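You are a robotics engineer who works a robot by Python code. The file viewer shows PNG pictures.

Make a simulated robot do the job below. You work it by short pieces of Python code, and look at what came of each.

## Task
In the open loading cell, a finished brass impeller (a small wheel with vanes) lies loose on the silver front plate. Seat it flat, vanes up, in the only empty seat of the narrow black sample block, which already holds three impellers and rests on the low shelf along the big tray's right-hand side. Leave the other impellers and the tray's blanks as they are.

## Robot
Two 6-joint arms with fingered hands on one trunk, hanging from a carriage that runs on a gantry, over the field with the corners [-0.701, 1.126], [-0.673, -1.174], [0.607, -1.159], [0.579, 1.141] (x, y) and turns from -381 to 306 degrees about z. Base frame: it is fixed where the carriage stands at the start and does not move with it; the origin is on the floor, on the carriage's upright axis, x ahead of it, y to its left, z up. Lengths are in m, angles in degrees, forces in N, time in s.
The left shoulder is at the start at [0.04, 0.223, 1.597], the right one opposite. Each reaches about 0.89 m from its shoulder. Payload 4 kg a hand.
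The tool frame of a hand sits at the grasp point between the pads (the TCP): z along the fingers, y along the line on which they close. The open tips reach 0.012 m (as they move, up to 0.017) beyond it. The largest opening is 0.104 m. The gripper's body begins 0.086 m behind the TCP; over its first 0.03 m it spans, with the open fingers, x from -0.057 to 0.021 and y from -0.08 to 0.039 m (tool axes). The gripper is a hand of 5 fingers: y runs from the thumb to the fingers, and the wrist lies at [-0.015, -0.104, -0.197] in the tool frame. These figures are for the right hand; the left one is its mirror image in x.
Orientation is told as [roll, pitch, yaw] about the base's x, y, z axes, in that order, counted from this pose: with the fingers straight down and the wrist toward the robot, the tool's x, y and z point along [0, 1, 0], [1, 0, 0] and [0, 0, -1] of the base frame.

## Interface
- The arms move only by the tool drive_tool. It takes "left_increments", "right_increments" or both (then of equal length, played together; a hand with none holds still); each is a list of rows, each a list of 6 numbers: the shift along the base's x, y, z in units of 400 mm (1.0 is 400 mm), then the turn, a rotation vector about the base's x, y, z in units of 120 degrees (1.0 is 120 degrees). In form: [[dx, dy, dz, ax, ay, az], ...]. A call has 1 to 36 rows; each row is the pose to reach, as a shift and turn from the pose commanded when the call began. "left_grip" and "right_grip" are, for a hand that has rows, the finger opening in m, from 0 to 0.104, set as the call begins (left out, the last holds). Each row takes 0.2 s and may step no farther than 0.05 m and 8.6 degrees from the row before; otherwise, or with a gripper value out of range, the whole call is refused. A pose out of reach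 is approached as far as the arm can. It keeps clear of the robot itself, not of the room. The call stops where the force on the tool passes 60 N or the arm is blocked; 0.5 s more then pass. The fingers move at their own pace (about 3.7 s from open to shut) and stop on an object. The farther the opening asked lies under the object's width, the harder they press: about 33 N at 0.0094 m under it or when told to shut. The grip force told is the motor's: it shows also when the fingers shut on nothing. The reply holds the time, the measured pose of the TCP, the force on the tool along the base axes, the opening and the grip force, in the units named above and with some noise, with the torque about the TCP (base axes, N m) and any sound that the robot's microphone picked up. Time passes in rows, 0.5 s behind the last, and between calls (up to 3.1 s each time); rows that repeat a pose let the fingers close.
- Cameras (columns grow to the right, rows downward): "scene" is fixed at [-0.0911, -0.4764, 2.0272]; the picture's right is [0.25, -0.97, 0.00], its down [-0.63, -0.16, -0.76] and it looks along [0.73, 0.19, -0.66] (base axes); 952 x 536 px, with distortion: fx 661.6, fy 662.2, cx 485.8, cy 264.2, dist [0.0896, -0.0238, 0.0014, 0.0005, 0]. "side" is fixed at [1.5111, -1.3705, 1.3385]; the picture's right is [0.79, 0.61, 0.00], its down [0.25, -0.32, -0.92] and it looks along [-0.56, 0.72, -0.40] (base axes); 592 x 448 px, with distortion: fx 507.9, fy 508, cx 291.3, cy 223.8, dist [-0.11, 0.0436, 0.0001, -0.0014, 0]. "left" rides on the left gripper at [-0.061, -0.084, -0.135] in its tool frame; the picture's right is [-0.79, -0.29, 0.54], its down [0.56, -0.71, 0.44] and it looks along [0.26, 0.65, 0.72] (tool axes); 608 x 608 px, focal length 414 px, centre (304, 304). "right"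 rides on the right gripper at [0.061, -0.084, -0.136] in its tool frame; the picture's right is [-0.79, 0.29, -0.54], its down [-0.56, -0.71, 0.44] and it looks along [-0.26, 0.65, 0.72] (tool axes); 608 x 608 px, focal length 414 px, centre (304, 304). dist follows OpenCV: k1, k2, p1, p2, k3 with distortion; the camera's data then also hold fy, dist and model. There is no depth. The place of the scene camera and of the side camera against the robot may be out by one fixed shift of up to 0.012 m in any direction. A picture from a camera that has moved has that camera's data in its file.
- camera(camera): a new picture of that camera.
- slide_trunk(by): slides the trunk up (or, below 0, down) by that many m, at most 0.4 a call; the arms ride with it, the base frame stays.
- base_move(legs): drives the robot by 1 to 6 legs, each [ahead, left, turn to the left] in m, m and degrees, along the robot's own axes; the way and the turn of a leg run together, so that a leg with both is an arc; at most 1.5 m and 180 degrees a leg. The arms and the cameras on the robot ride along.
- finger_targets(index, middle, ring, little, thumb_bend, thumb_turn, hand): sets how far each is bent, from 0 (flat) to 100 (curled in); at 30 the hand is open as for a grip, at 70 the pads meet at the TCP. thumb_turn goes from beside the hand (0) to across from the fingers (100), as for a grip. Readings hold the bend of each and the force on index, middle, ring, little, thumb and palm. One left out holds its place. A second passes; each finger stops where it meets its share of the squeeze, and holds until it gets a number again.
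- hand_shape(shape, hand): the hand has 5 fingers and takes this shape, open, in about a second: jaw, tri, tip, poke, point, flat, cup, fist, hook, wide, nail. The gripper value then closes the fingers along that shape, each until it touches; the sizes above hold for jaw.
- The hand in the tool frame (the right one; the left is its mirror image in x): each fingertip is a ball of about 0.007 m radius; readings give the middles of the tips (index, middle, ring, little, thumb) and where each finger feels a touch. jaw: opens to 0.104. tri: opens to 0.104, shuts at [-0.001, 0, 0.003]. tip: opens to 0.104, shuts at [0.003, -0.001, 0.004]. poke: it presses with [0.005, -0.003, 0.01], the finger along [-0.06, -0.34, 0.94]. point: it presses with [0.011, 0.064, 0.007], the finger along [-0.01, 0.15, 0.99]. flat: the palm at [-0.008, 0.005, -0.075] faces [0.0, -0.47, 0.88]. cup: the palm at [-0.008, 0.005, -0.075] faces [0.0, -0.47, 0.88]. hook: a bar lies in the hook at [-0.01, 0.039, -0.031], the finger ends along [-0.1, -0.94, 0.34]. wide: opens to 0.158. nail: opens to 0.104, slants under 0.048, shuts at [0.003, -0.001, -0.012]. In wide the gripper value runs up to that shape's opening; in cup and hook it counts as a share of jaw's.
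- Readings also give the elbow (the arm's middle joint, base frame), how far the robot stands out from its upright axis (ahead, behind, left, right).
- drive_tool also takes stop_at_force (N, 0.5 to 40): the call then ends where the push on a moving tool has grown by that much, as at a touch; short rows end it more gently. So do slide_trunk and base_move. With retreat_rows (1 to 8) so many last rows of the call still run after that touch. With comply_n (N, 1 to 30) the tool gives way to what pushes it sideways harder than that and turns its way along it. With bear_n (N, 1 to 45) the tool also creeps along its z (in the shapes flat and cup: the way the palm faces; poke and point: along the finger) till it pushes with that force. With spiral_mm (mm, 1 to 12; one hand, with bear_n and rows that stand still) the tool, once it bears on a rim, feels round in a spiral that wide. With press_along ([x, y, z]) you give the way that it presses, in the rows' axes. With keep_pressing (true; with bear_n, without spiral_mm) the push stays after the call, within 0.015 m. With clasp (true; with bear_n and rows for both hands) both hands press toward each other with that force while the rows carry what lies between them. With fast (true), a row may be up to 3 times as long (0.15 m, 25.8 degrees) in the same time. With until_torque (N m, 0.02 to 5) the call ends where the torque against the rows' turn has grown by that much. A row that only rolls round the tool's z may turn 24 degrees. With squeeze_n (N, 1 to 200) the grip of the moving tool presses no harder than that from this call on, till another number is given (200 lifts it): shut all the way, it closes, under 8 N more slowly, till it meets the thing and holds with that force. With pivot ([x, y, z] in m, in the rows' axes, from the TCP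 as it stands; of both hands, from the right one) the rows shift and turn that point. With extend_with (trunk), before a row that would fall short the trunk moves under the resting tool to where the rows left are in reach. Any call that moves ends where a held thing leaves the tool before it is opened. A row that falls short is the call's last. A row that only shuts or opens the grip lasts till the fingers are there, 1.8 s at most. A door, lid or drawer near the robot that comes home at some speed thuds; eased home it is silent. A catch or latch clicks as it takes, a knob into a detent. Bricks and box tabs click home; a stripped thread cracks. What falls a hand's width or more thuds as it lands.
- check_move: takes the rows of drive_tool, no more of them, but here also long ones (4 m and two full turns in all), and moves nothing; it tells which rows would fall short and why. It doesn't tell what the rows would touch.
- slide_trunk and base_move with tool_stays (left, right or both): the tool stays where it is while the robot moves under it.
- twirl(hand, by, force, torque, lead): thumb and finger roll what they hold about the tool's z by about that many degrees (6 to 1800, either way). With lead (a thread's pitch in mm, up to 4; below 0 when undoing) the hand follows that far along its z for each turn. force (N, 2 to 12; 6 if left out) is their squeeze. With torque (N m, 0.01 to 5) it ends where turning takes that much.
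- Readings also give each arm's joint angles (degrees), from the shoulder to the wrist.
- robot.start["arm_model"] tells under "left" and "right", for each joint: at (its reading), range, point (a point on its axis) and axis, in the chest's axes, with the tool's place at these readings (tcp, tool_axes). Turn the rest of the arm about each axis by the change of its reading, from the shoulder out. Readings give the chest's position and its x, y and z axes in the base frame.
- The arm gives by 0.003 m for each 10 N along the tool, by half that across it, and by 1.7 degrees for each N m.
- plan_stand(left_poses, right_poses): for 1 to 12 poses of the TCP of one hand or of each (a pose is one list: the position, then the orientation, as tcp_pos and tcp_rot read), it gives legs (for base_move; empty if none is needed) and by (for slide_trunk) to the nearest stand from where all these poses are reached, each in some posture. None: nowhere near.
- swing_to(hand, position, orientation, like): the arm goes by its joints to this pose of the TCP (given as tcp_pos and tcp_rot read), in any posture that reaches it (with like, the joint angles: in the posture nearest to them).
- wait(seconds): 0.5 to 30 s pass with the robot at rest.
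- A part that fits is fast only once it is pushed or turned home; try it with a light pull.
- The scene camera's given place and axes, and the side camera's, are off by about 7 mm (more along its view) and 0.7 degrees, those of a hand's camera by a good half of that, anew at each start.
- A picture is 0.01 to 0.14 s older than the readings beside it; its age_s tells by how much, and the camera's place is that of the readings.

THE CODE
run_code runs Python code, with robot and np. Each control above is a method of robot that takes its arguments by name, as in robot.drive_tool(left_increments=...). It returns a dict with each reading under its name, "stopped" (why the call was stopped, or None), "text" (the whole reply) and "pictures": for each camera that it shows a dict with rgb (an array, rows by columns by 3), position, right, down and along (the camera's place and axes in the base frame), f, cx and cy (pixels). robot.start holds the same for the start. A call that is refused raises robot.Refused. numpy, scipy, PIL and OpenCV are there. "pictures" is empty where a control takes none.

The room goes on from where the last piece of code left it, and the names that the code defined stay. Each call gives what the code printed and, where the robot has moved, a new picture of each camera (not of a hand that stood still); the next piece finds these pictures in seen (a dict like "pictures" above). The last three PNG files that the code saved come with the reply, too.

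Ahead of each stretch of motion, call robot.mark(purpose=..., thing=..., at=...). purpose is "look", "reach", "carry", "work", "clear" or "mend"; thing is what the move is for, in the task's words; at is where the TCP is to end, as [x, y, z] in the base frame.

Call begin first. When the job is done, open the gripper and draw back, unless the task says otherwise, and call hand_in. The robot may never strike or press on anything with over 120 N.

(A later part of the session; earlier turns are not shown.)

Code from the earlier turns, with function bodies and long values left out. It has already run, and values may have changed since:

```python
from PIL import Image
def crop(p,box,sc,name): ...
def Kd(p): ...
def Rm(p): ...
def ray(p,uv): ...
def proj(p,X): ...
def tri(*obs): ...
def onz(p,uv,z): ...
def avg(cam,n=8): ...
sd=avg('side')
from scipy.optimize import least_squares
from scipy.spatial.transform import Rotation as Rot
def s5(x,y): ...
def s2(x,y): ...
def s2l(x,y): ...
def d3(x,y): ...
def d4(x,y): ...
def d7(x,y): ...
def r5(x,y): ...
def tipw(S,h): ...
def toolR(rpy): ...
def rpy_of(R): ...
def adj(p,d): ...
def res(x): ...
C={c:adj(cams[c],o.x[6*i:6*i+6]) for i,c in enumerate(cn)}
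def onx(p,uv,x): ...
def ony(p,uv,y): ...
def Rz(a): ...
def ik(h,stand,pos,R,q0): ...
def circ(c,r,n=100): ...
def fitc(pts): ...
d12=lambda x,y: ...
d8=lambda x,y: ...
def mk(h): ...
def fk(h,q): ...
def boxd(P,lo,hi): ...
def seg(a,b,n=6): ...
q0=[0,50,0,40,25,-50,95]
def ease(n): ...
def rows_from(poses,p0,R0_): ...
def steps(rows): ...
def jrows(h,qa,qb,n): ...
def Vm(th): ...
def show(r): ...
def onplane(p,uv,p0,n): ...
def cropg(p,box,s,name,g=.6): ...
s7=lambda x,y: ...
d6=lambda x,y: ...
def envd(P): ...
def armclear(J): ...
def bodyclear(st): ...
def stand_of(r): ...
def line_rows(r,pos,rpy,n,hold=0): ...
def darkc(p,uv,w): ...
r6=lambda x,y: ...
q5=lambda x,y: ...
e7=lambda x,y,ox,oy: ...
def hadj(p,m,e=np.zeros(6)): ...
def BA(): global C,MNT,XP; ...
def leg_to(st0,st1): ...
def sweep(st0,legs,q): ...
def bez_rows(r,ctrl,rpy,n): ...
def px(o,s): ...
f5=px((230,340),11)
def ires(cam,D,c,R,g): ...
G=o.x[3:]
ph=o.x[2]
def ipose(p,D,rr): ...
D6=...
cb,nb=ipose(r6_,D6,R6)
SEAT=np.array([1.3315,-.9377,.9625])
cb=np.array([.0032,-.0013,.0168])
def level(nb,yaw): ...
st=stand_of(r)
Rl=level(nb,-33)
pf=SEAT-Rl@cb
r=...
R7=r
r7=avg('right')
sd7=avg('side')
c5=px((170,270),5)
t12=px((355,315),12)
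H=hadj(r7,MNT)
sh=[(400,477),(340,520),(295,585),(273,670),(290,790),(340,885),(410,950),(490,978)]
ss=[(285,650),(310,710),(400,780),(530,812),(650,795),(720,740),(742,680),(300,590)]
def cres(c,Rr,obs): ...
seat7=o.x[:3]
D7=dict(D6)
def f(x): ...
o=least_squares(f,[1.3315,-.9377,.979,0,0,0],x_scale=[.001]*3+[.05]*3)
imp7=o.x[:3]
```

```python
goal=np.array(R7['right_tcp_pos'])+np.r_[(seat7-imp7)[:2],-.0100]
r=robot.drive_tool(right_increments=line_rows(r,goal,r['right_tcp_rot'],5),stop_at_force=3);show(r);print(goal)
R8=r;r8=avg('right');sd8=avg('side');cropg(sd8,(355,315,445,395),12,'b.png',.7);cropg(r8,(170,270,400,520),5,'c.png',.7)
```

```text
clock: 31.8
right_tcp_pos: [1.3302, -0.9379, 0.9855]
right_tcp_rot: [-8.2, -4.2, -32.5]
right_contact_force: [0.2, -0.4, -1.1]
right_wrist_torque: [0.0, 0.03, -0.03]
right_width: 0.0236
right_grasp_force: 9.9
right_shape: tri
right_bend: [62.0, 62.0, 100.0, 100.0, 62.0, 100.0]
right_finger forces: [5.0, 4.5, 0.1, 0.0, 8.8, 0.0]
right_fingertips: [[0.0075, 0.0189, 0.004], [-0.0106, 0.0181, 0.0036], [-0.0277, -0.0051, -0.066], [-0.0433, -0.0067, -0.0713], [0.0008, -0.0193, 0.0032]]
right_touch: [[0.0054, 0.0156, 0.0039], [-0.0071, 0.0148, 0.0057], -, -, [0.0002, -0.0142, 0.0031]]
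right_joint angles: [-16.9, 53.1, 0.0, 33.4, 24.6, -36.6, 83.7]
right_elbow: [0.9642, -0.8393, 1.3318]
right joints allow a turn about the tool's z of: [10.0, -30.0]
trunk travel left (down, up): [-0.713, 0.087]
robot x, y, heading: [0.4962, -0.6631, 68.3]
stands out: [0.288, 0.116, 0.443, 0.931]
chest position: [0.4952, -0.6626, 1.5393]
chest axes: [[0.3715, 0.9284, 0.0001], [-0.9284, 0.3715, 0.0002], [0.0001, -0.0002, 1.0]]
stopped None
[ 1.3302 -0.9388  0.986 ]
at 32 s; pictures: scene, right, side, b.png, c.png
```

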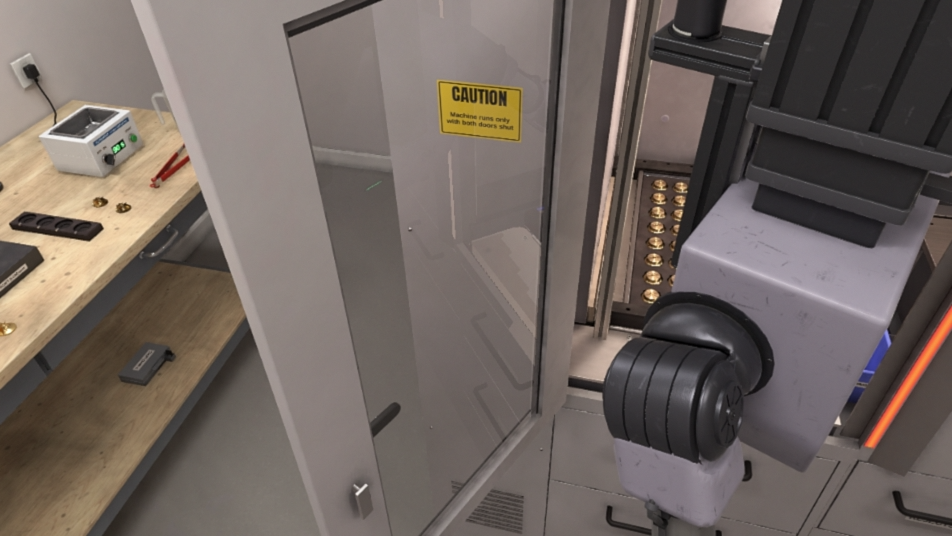

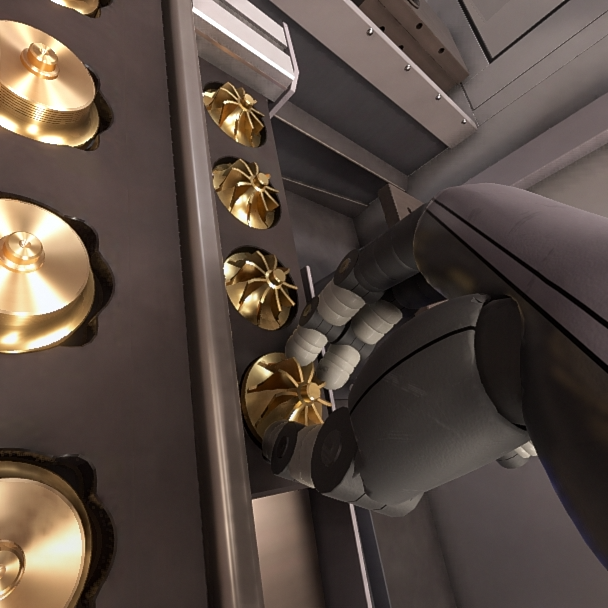

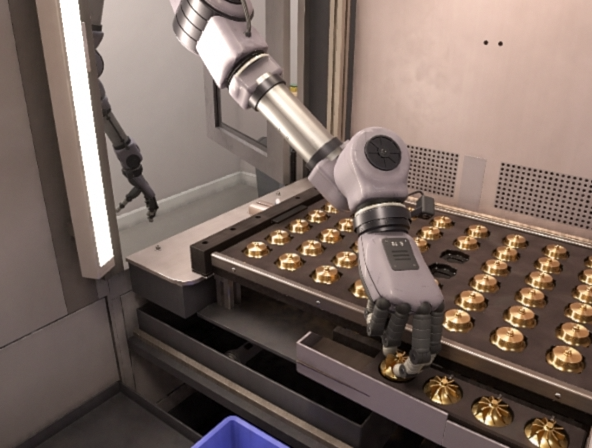

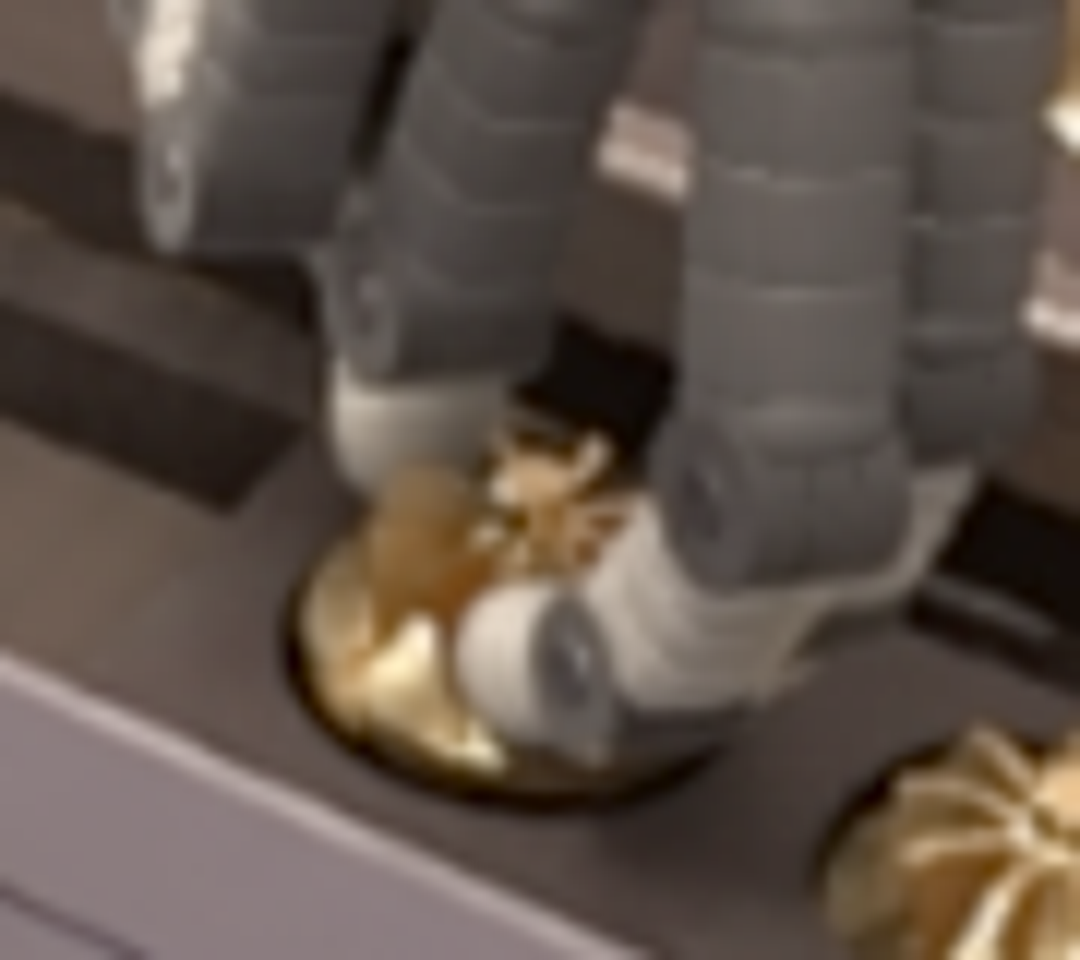

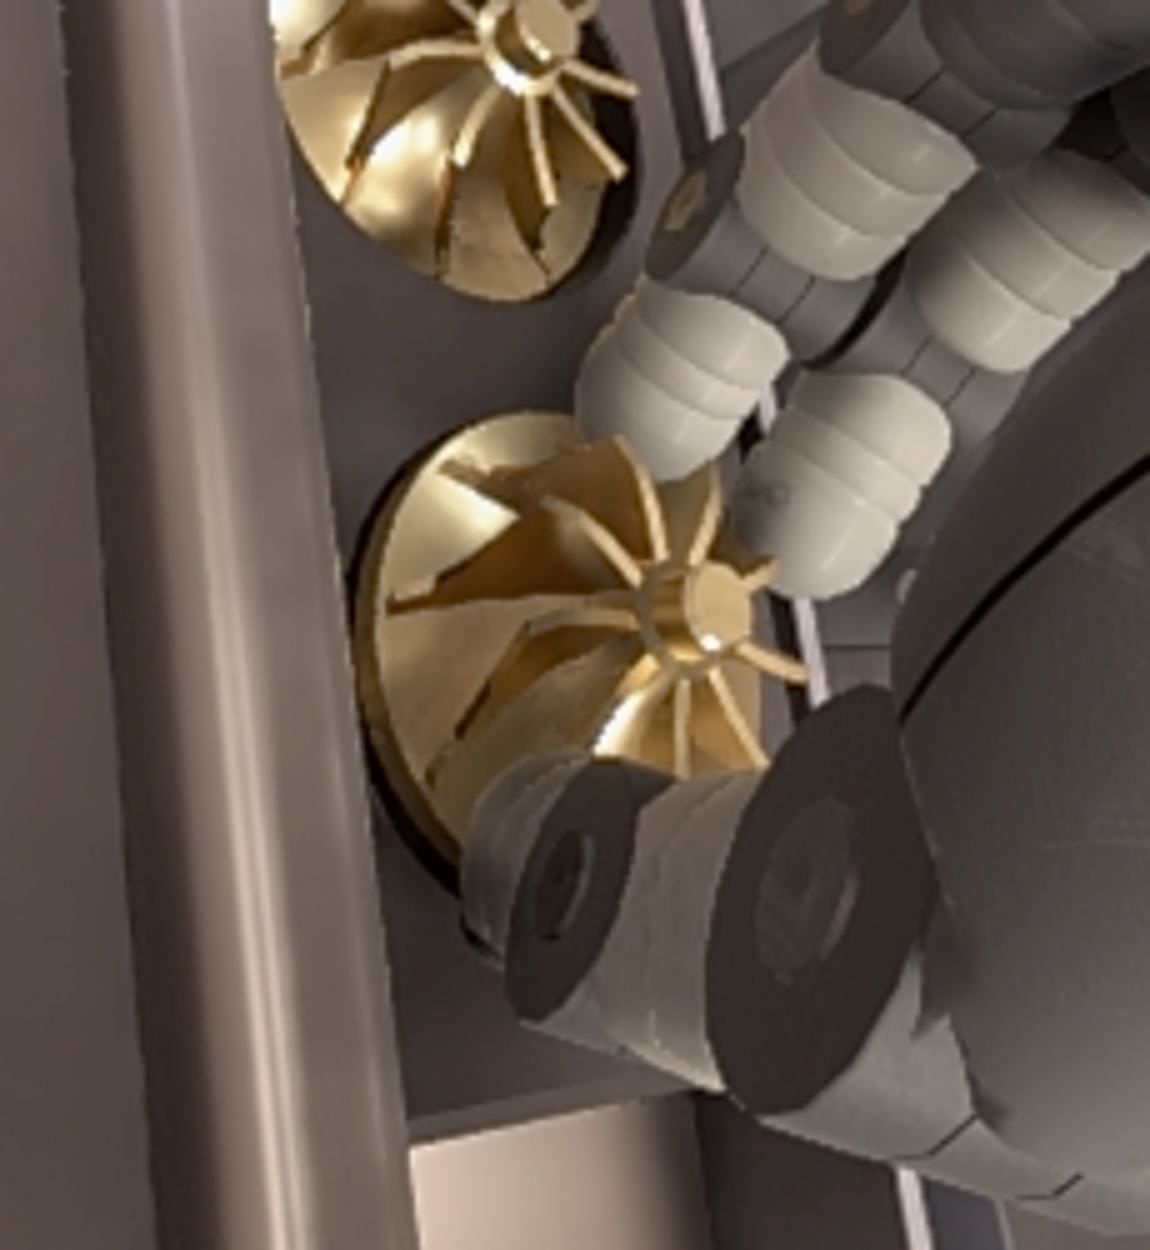

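```python
rows=[[0,-.0006/.4,-.0012*(i+1)/.4,0,0,0] for i in range(8)]
r=robot.drive_tool(right_increments=rows,stop_at_force=3);show(r)
R9=r;r9=avg('right');sd9=avg('side');cropg(sd9,(355,315,445,395),12,'b.png',.7);cropg(r9,(170,270,400,520),5,'c.png',.7)
```

```text
clock: 33.2
right_tcp_pos: [1.3303, -0.9389, 0.9827]
right_tcp_rot: [-8.3, -4.1, -32.6]
right_contact_force: [-0.5, 0.0, 1.0]
right_wrist_torque: [0.03, 0.03, 0.02]
right_width: 0.0235
right_grasp_force: 9.9
right_shape: tri
right_bend: [62.0, 62.0, 100.0, 100.0, 62.0, 100.0]
right_finger forces: [5.0, 4.8, 0.0, 0.0, 10.6, 0.0]
right_fingertips: [[0.0075, 0.0189, 0.004], [-0.0106, 0.0181, 0.0036], [-0.0277, -0.0051, -0.066], [-0.0433, -0.0067, -0.0713], [0.0008, -0.0193, 0.0032]]
right_touch: [[0.0057, 0.0143, 0.0041], [-0.0067, 0.0137, 0.0063], -, -, [0.0013, -0.0165, 0.0052]]
right_joint angles: [-15.7, 52.7, 0.0, 32.1, 24.2, -36.1, 83.1]
right_elbow: [0.9619, -0.8366, 1.3288]
right joints allow a turn about the tool's z of: [10.0, -30.0]
trunk travel left (down, up): [-0.713, 0.087]
robot x, y, heading: [0.4962, -0.6632, 68.3]
stands out: [0.288, 0.116, 0.443, 0.931]
chest position: [0.4954, -0.6628, 1.5393]
chest axes: [[0.3715, 0.9284, 0.0], [-0.9284, 0.3715, -0.0001], [-0.0001, 0.0, 1.0]]
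stopped in row 4 (right hand): the force on the tool changed by as much as was asked; the commanded pose now lies on the row's line, as far along as the tool got
stopped stopped in row 4 (right hand): the force on the tool changed by as much as was asked; the commanded pose now lies on the row's line, as far along as the tool got
at 33 s; pictures: scene, side, b.png, c.png
```

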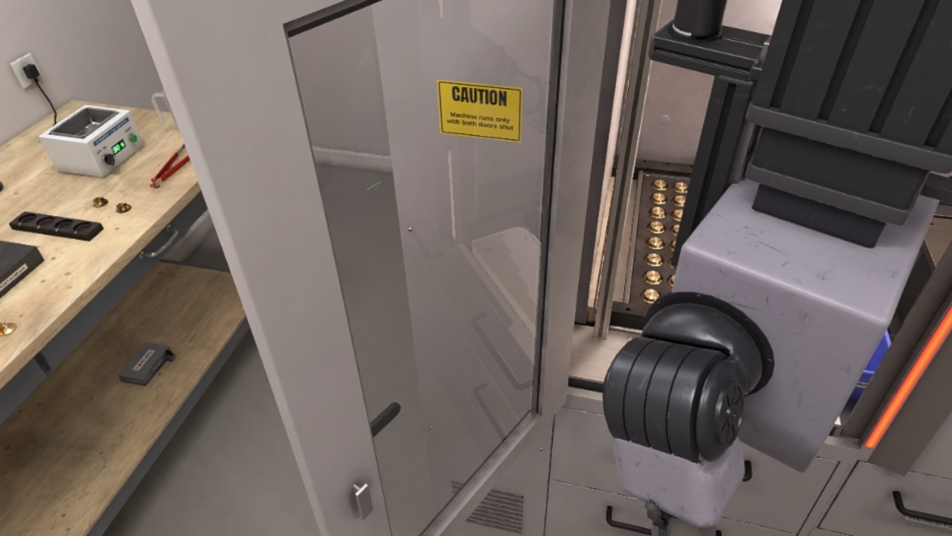

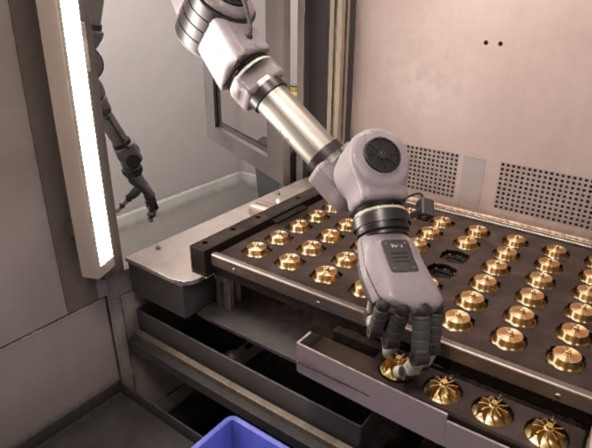

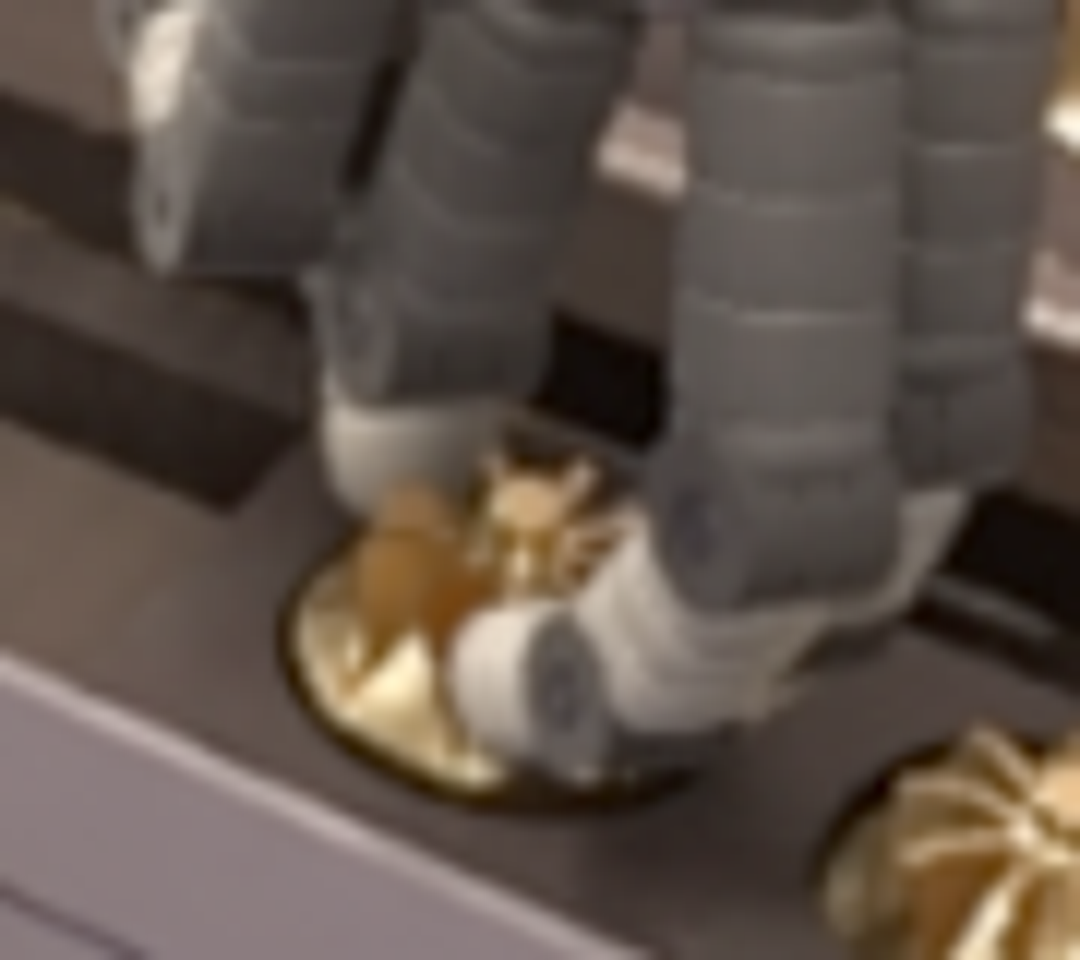

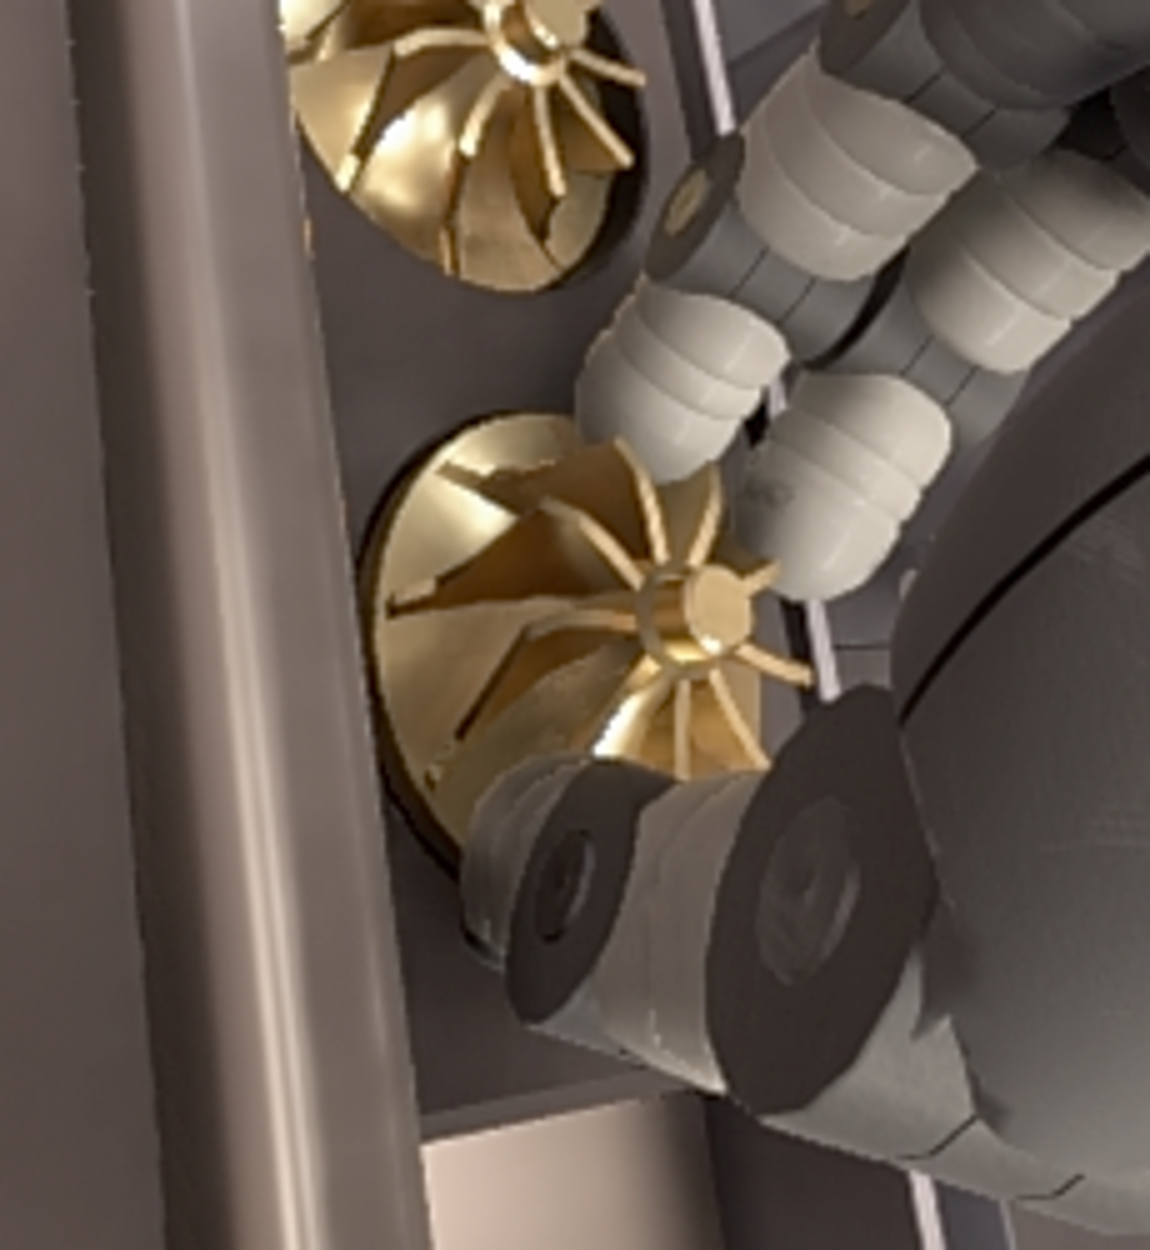

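```python
robot.mark(purpose='clear',thing='brass impeller',at=[1.330,-.939,1.05])
rows=[[0,0,z/.4,0,0,0] for z in(.0003,.0006,.001,.0013)]
r=robot.drive_tool(right_increments=rows,right_grip=.037);show(r)
R10=r;r10=avg('right');sd10=avg('side');cropg(sd10,(355,315,445,395),12,'b.png',.7);cropg(r10,(170,270,400,520),5,'c.png',.7)
```

```text
clock: 35.0
right_tcp_pos: [1.3304, -0.94, 0.9835]
right_tcp_rot: [-8.3, -4.1, -32.6]
right_contact_force: [-0.1, -0.4, 0.7]
right_wrist_torque: [0.02, 0.0, 0.02]
right_width: 0.0394
right_grasp_force: 0.1
right_shape: tri
right_bend: [57.0, 56.0, 95.0, 96.0, 55.0, 100.0]
right_finger forces: [0.0, 0.1, 0.0, 0.1, 0.1, 0.0]
right_fingertips: [[0.0083, 0.0251, 0.0045], [-0.0104, 0.0261, 0.0035], [-0.0261, -0.0068, -0.0544], [-0.0414, -0.0101, -0.0612], [0.0002, -0.0289, 0.0033]]
right_joint angles: [-16.4, 52.9, 0.0, 32.8, 24.3, -36.4, 83.5]
right_elbow: [0.9625, -0.8373, 1.332]
right joints allow a turn about the tool's z of: [10.0, -30.0]
trunk travel left (down, up): [-0.713, 0.087]
robot x, y, heading: [0.4962, -0.6632, 68.3]
stands out: [0.288, 0.116, 0.443, 0.936]
chest position: [0.4953, -0.6628, 1.5393]
chest axes: [[0.3715, 0.9284, 0.0], [-0.9284, 0.3715, 0.0], [0.0, 0.0, 1.0]]
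stopped None
at 35 s; pictures: scene, right, side, b.png, c.png
```

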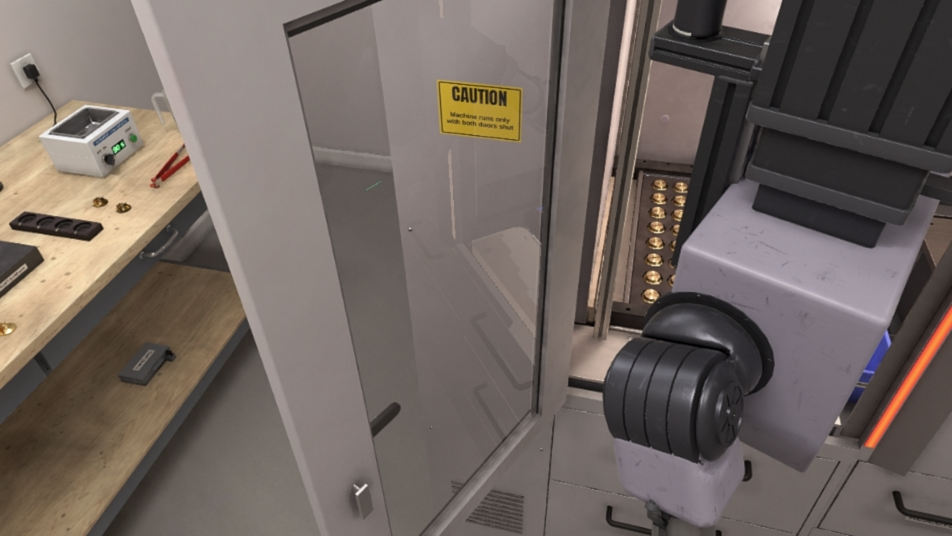

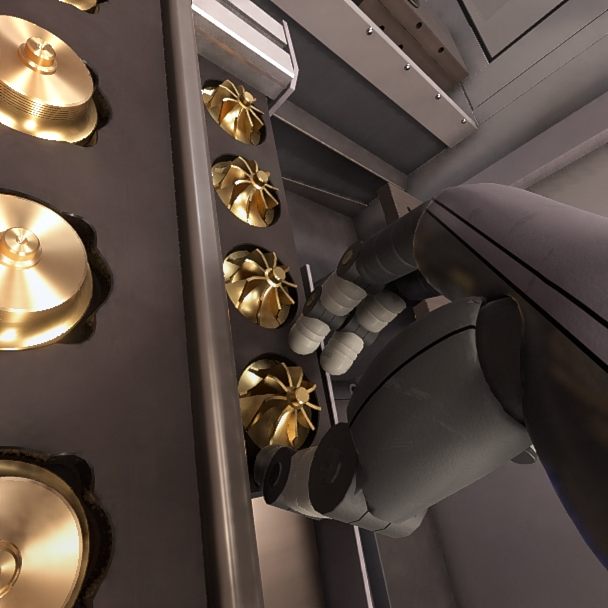

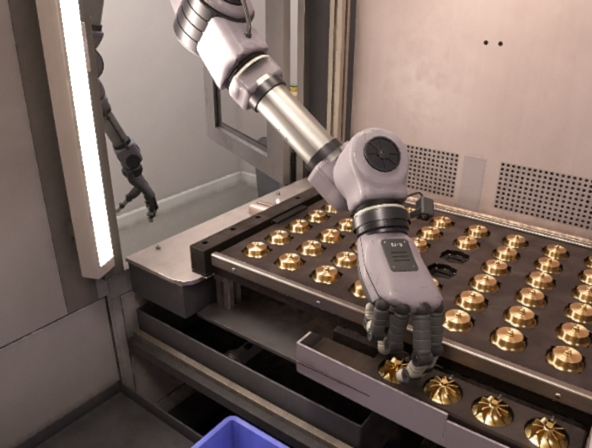

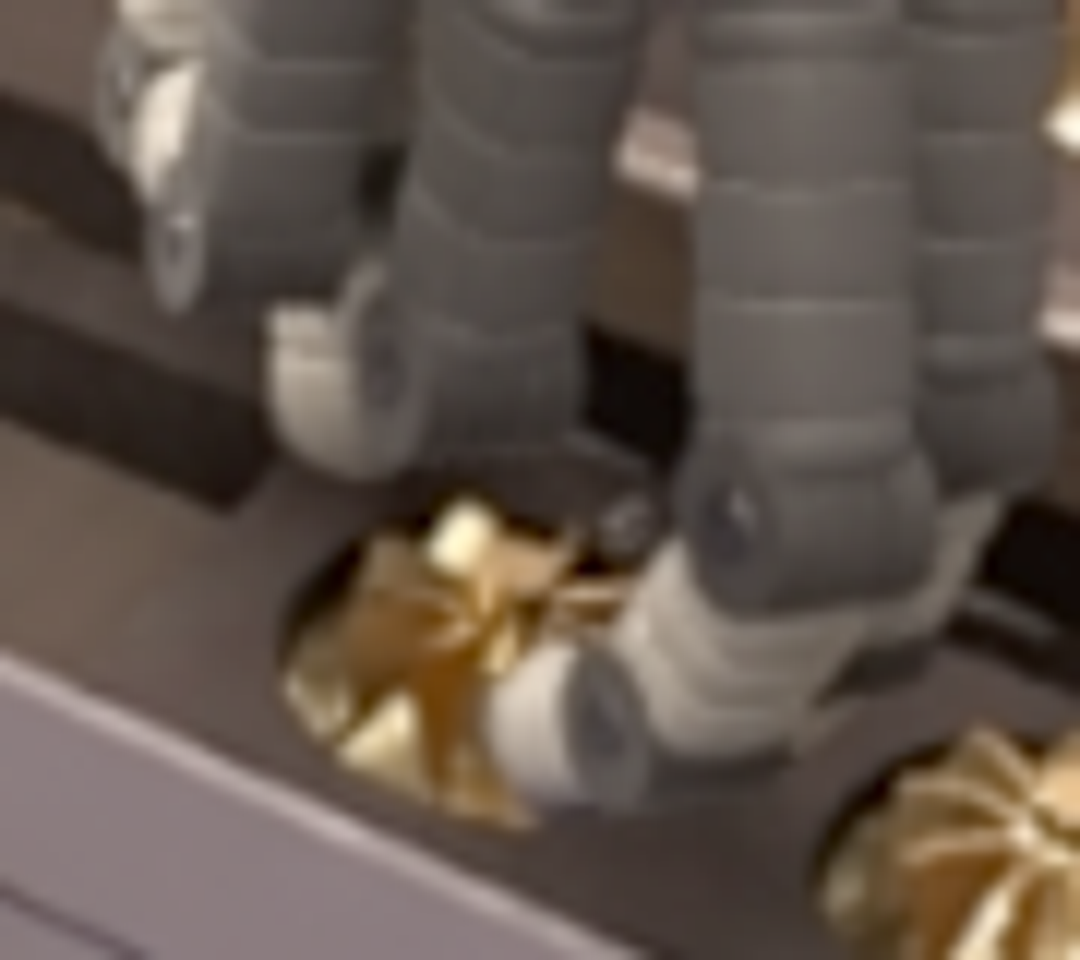

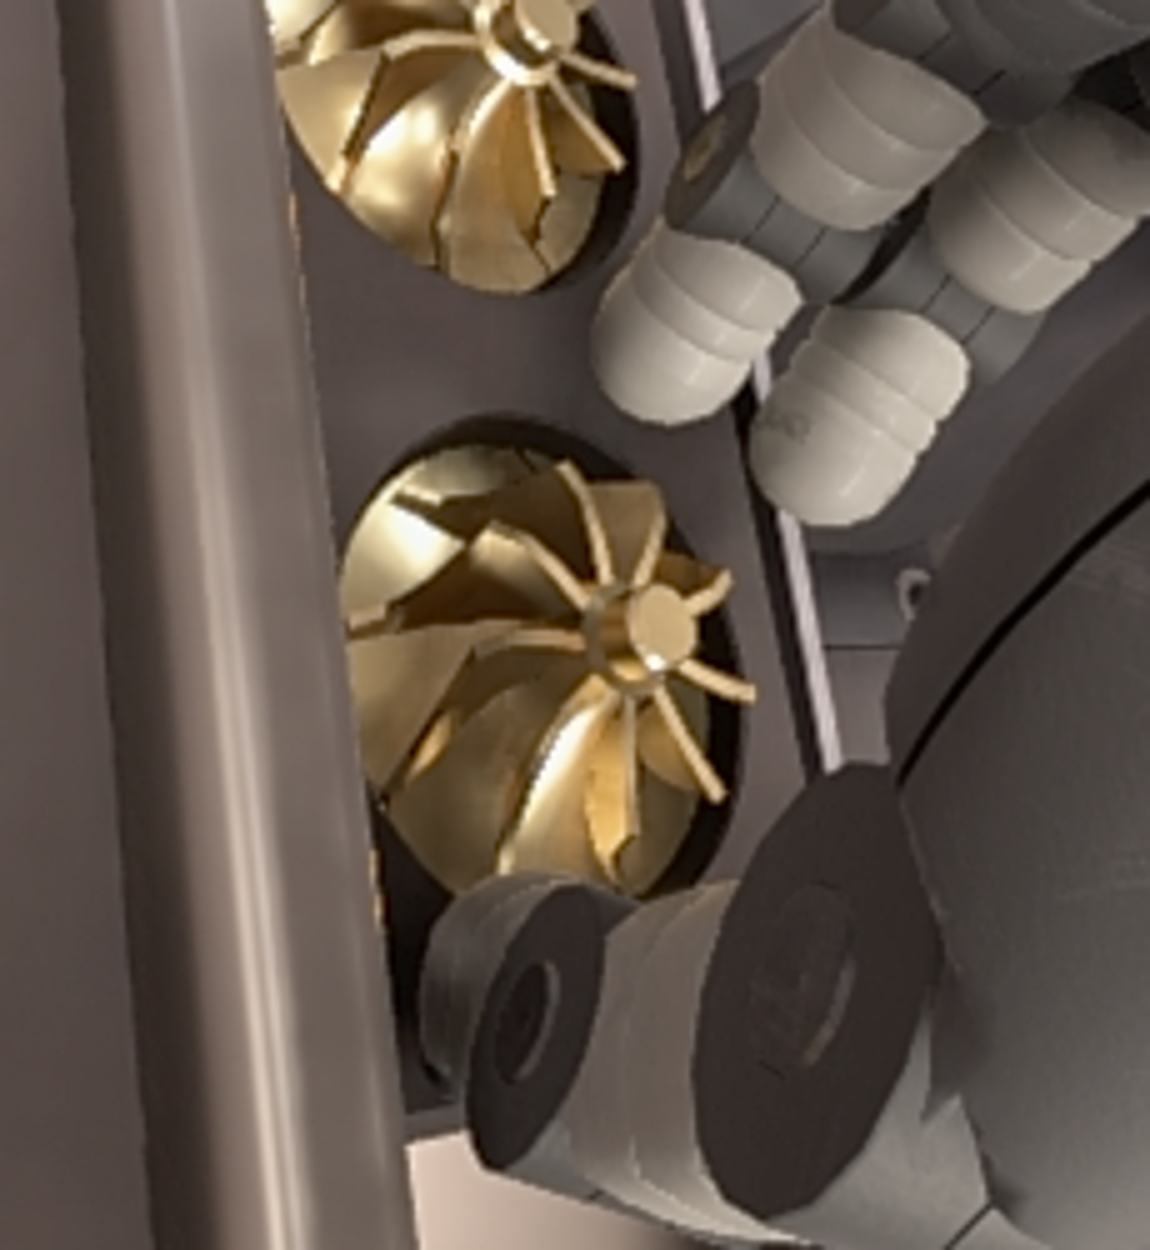

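```python
H=hadj(r10,MNT);print('new nose',tri((H,c5(665,622)),(C['sd'],t12(524,560))),'neighbour',tri((H,c5(548,12)),(C['sd'],d8(677,326))))
robot.mark(purpose='clear',thing='brass impeller',at=[1.330,-.940,1.058])
r=robot.slide_trunk(by=.075);show(r)
R11=r;r11=avg('right');sd11=avg('side');cropg(sd11,(360,330,592,448),6,'b.png',.8);cropg(r11,(100,140,400,540),3,'c.png',.8)
st0=stand_of(r)
for ST3 in[(.15,-.57,68.3),(.0,-.53,68.3),(-.12,-.5,68.3),(-.12,-.55,72),(0,-.58,75)]:
    lg=leg_to(st0,ST3);print(ST3,lg,sweep(st0,[lg],np.array(r['right_joint angles'])))
```

```text
new nose (array([ 1.3315, -0.9374,  0.9816]), [np.float64(0.00017612446038724614), np.float64(0.0001761244603871073)]) neighbour (array([ 1.3865, -0.9364,  0.9814]), [np.float64(2.817974868488369e-05), np.float64(2.8179748685185214e-05)])
clock: 36.5
right_tcp_pos: [1.332, -0.9399, 1.059]
right_tcp_rot: [-8.3, -4.1, -32.6]
right_contact_force: [0.1, 0.7, 0.1]
right_wrist_torque: [-0.01, -0.01, -0.02]
right_width: 0.0382
right_grasp_force: 0.1
right_shape: tri
right_bend: [57.0, 56.0, 95.0, 96.0, 55.0, 100.0]
right_finger forces: [0.0, 0.0, 0.0, 0.1, 0.0, 0.0]
right_fingertips: [[0.0083, 0.0251, 0.0045], [-0.0104, 0.0261, 0.0035], [-0.0261, -0.0068, -0.0544], [-0.0414, -0.0101, -0.0612], [-0.0003, -0.0277, 0.0024]]
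right_joint angles: [-15.8, 52.7, 0.0, 32.1, 24.3, -36.1, 83.1]
right_elbow: [0.9588, -0.8367, 1.4048]
trunk travel left (down, up): [-0.788, 0.012]
robot x, y, heading: [0.4962, -0.6632, 68.3]
stands out: [0.288, 0.116, 0.443, 0.937]
chest position: [0.4965, -0.6636, 1.6143]
chest axes: [[0.3715, 0.9284, -0.0002], [-0.9284, 0.3715, 0.0], [0.0, 0.0002, 1.0]]
stopped None
(0.15, -0.57, 68.3) [-0.0415  0.3565  0.1089] [0.049 0.044]
(0.0, -0.53, 68.3) [-0.0599  0.5107  0.1089] [0.049 0.044]
(-0.12, -0.5, 68.3) [-0.0765  0.6332  0.1089] [0.05  0.044]
(-0.12, -0.55, 72) [-0.1031  0.6185  3.8089] [0.05  0.044]
(0, -0.58, 75) [-0.0775  0.4978  6.8089] [0.056 0.044]
at 36 s; pictures: scene, right, left, side, b.png, c.png
```

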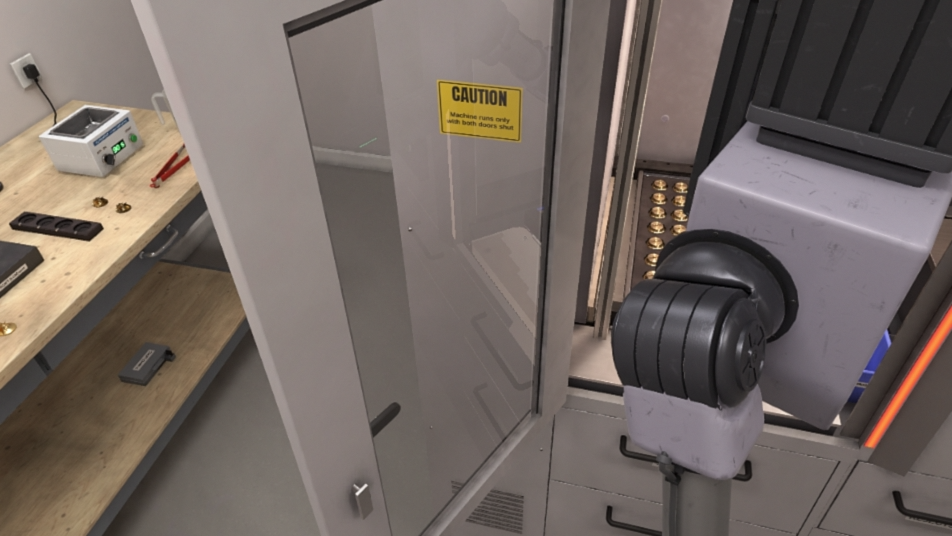

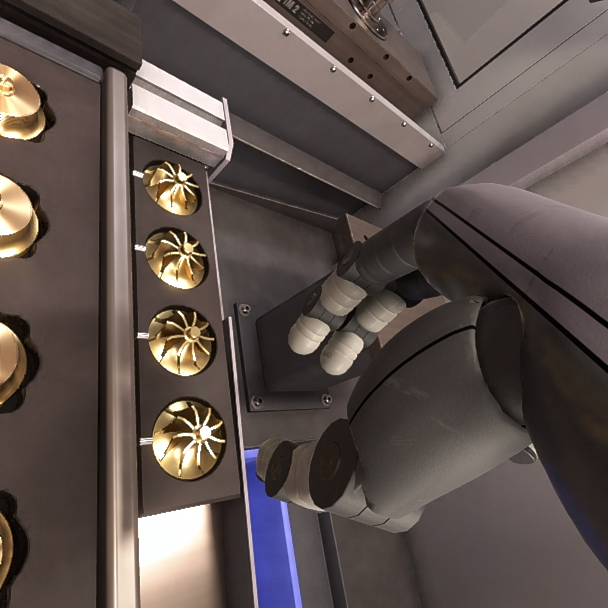

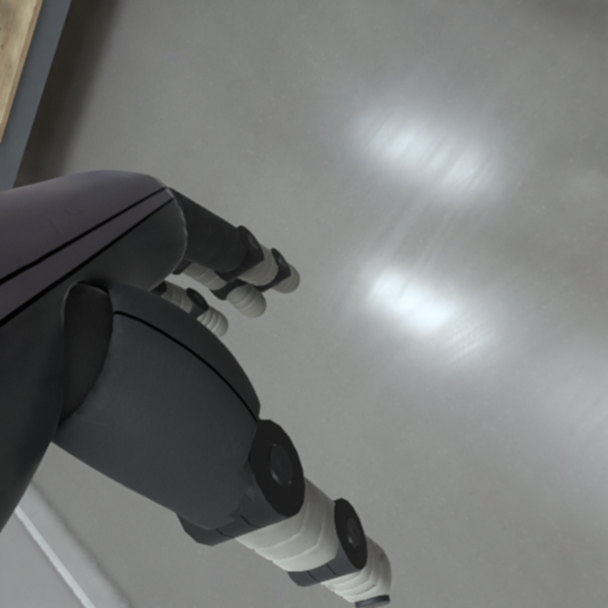

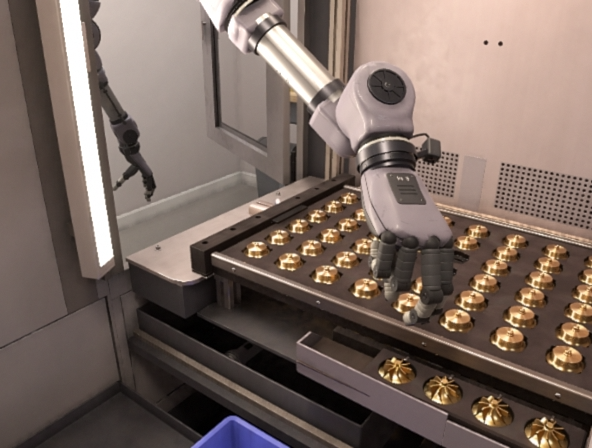

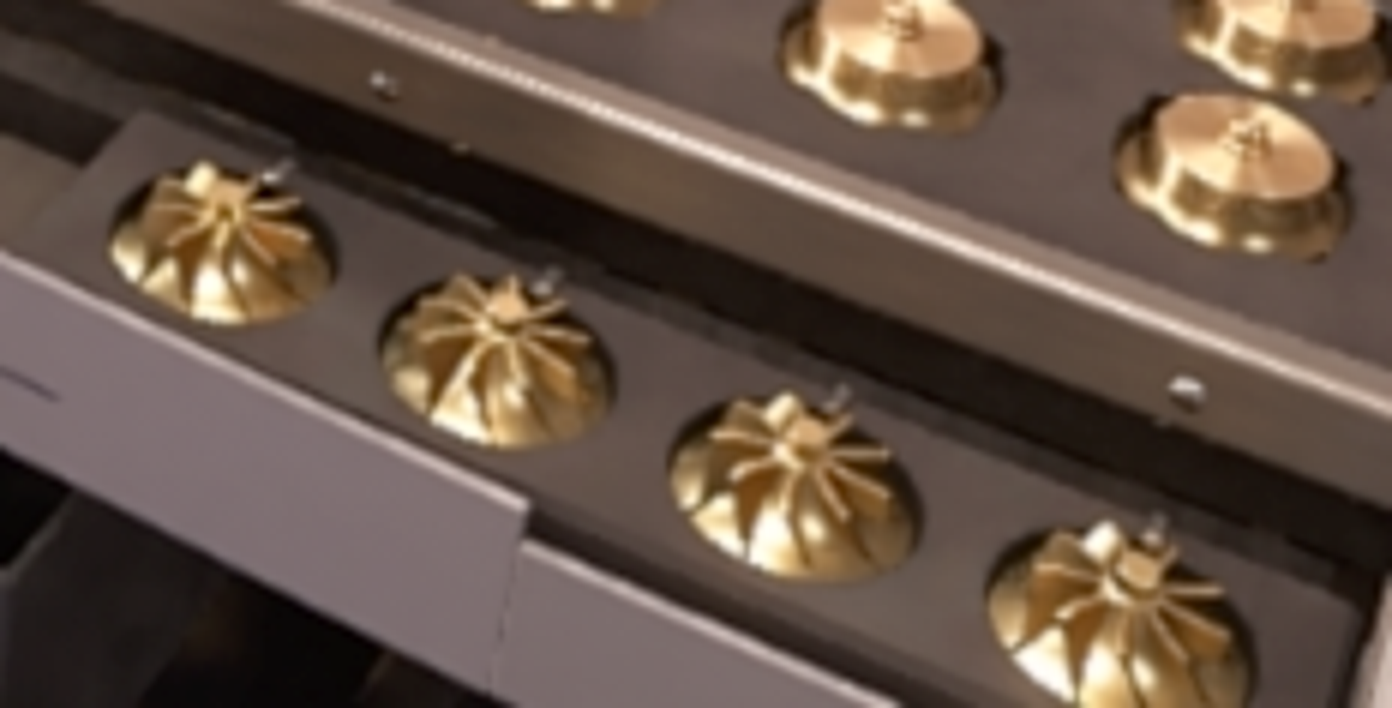

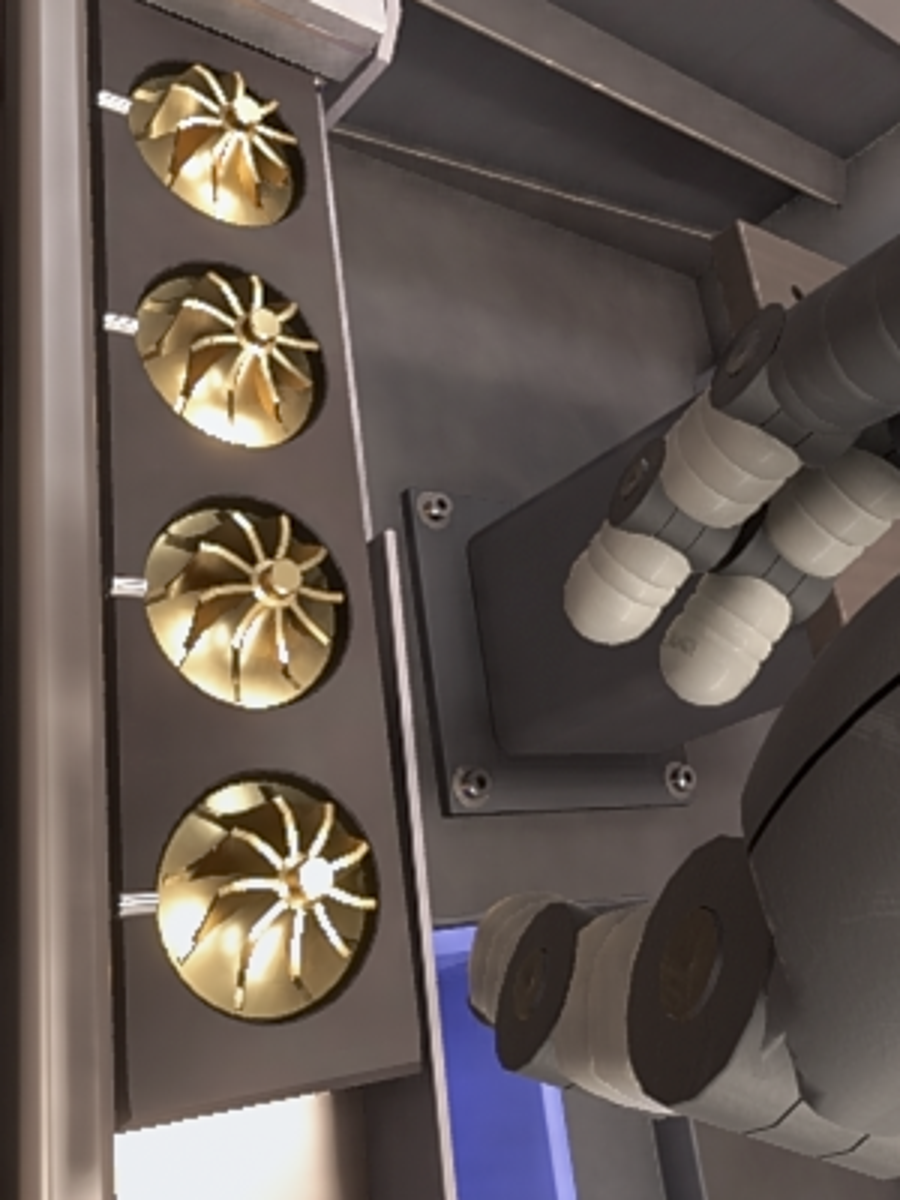

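```python
lg=leg_to(st0,(.16,-.575,st0[2]))
robot.mark(purpose='clear',thing='sample block',at=[.995,-.851,1.059])
r=robot.base_move(legs=[[float(lg[0]),float(lg[1]),0.]]);show(r)
sd12=avg('side')
im=Image.new('RGB',(1110,1620))
for i,p in enumerate((sd,sd12)): im.paste(Image.fromarray(p['rgb'][178:448,222:592]).resize((1110,810),Image.BICUBIC),(0,810*i))
im.save('a.png')
```

```text
clock: 39.0
right_tcp_pos: [0.9898, -0.8579, 1.0594]
right_tcp_rot: [-8.3, -4.3, -33.1]
right_contact_force: [-1.0, 0.4, -0.6]
right_wrist_torque: [0.01, 0.03, -0.01]
right_width: 0.0382
right_grasp_force: 0.0
right_shape: tri
right_bend: [57.0, 56.0, 95.0, 96.0, 55.0, 100.0]
right_finger forces: [0.0, 0.0, 0.0, 0.0, 0.0, 0.0]
right_fingertips: [[0.0083, 0.0251, 0.0045], [-0.0104, 0.0261, 0.0035], [-0.0261, -0.0068, -0.0544], [-0.0414, -0.0101, -0.0612], [-0.0003, -0.0277, 0.0024]]
right_joint angles: [-15.7, 52.8, 0.0, 32.0, 24.3, -36.1, 83.0]
right_elbow: [0.6217, -0.752, 1.4074]
trunk travel left (down, up): [-0.788, 0.012]
robot x, y, heading: [0.1582, -0.5767, 67.6]
stands out: [0.288, 0.116, 0.443, 0.937]
chest position: [0.1581, -0.5743, 1.6144]
chest axes: [[0.3794, 0.9252, 0.0], [-0.9252, 0.3794, 0.0001], [0.0001, 0.0, 1.0]]
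stopped None
at 39 s; pictures: scene, right, left, side, a.png
```

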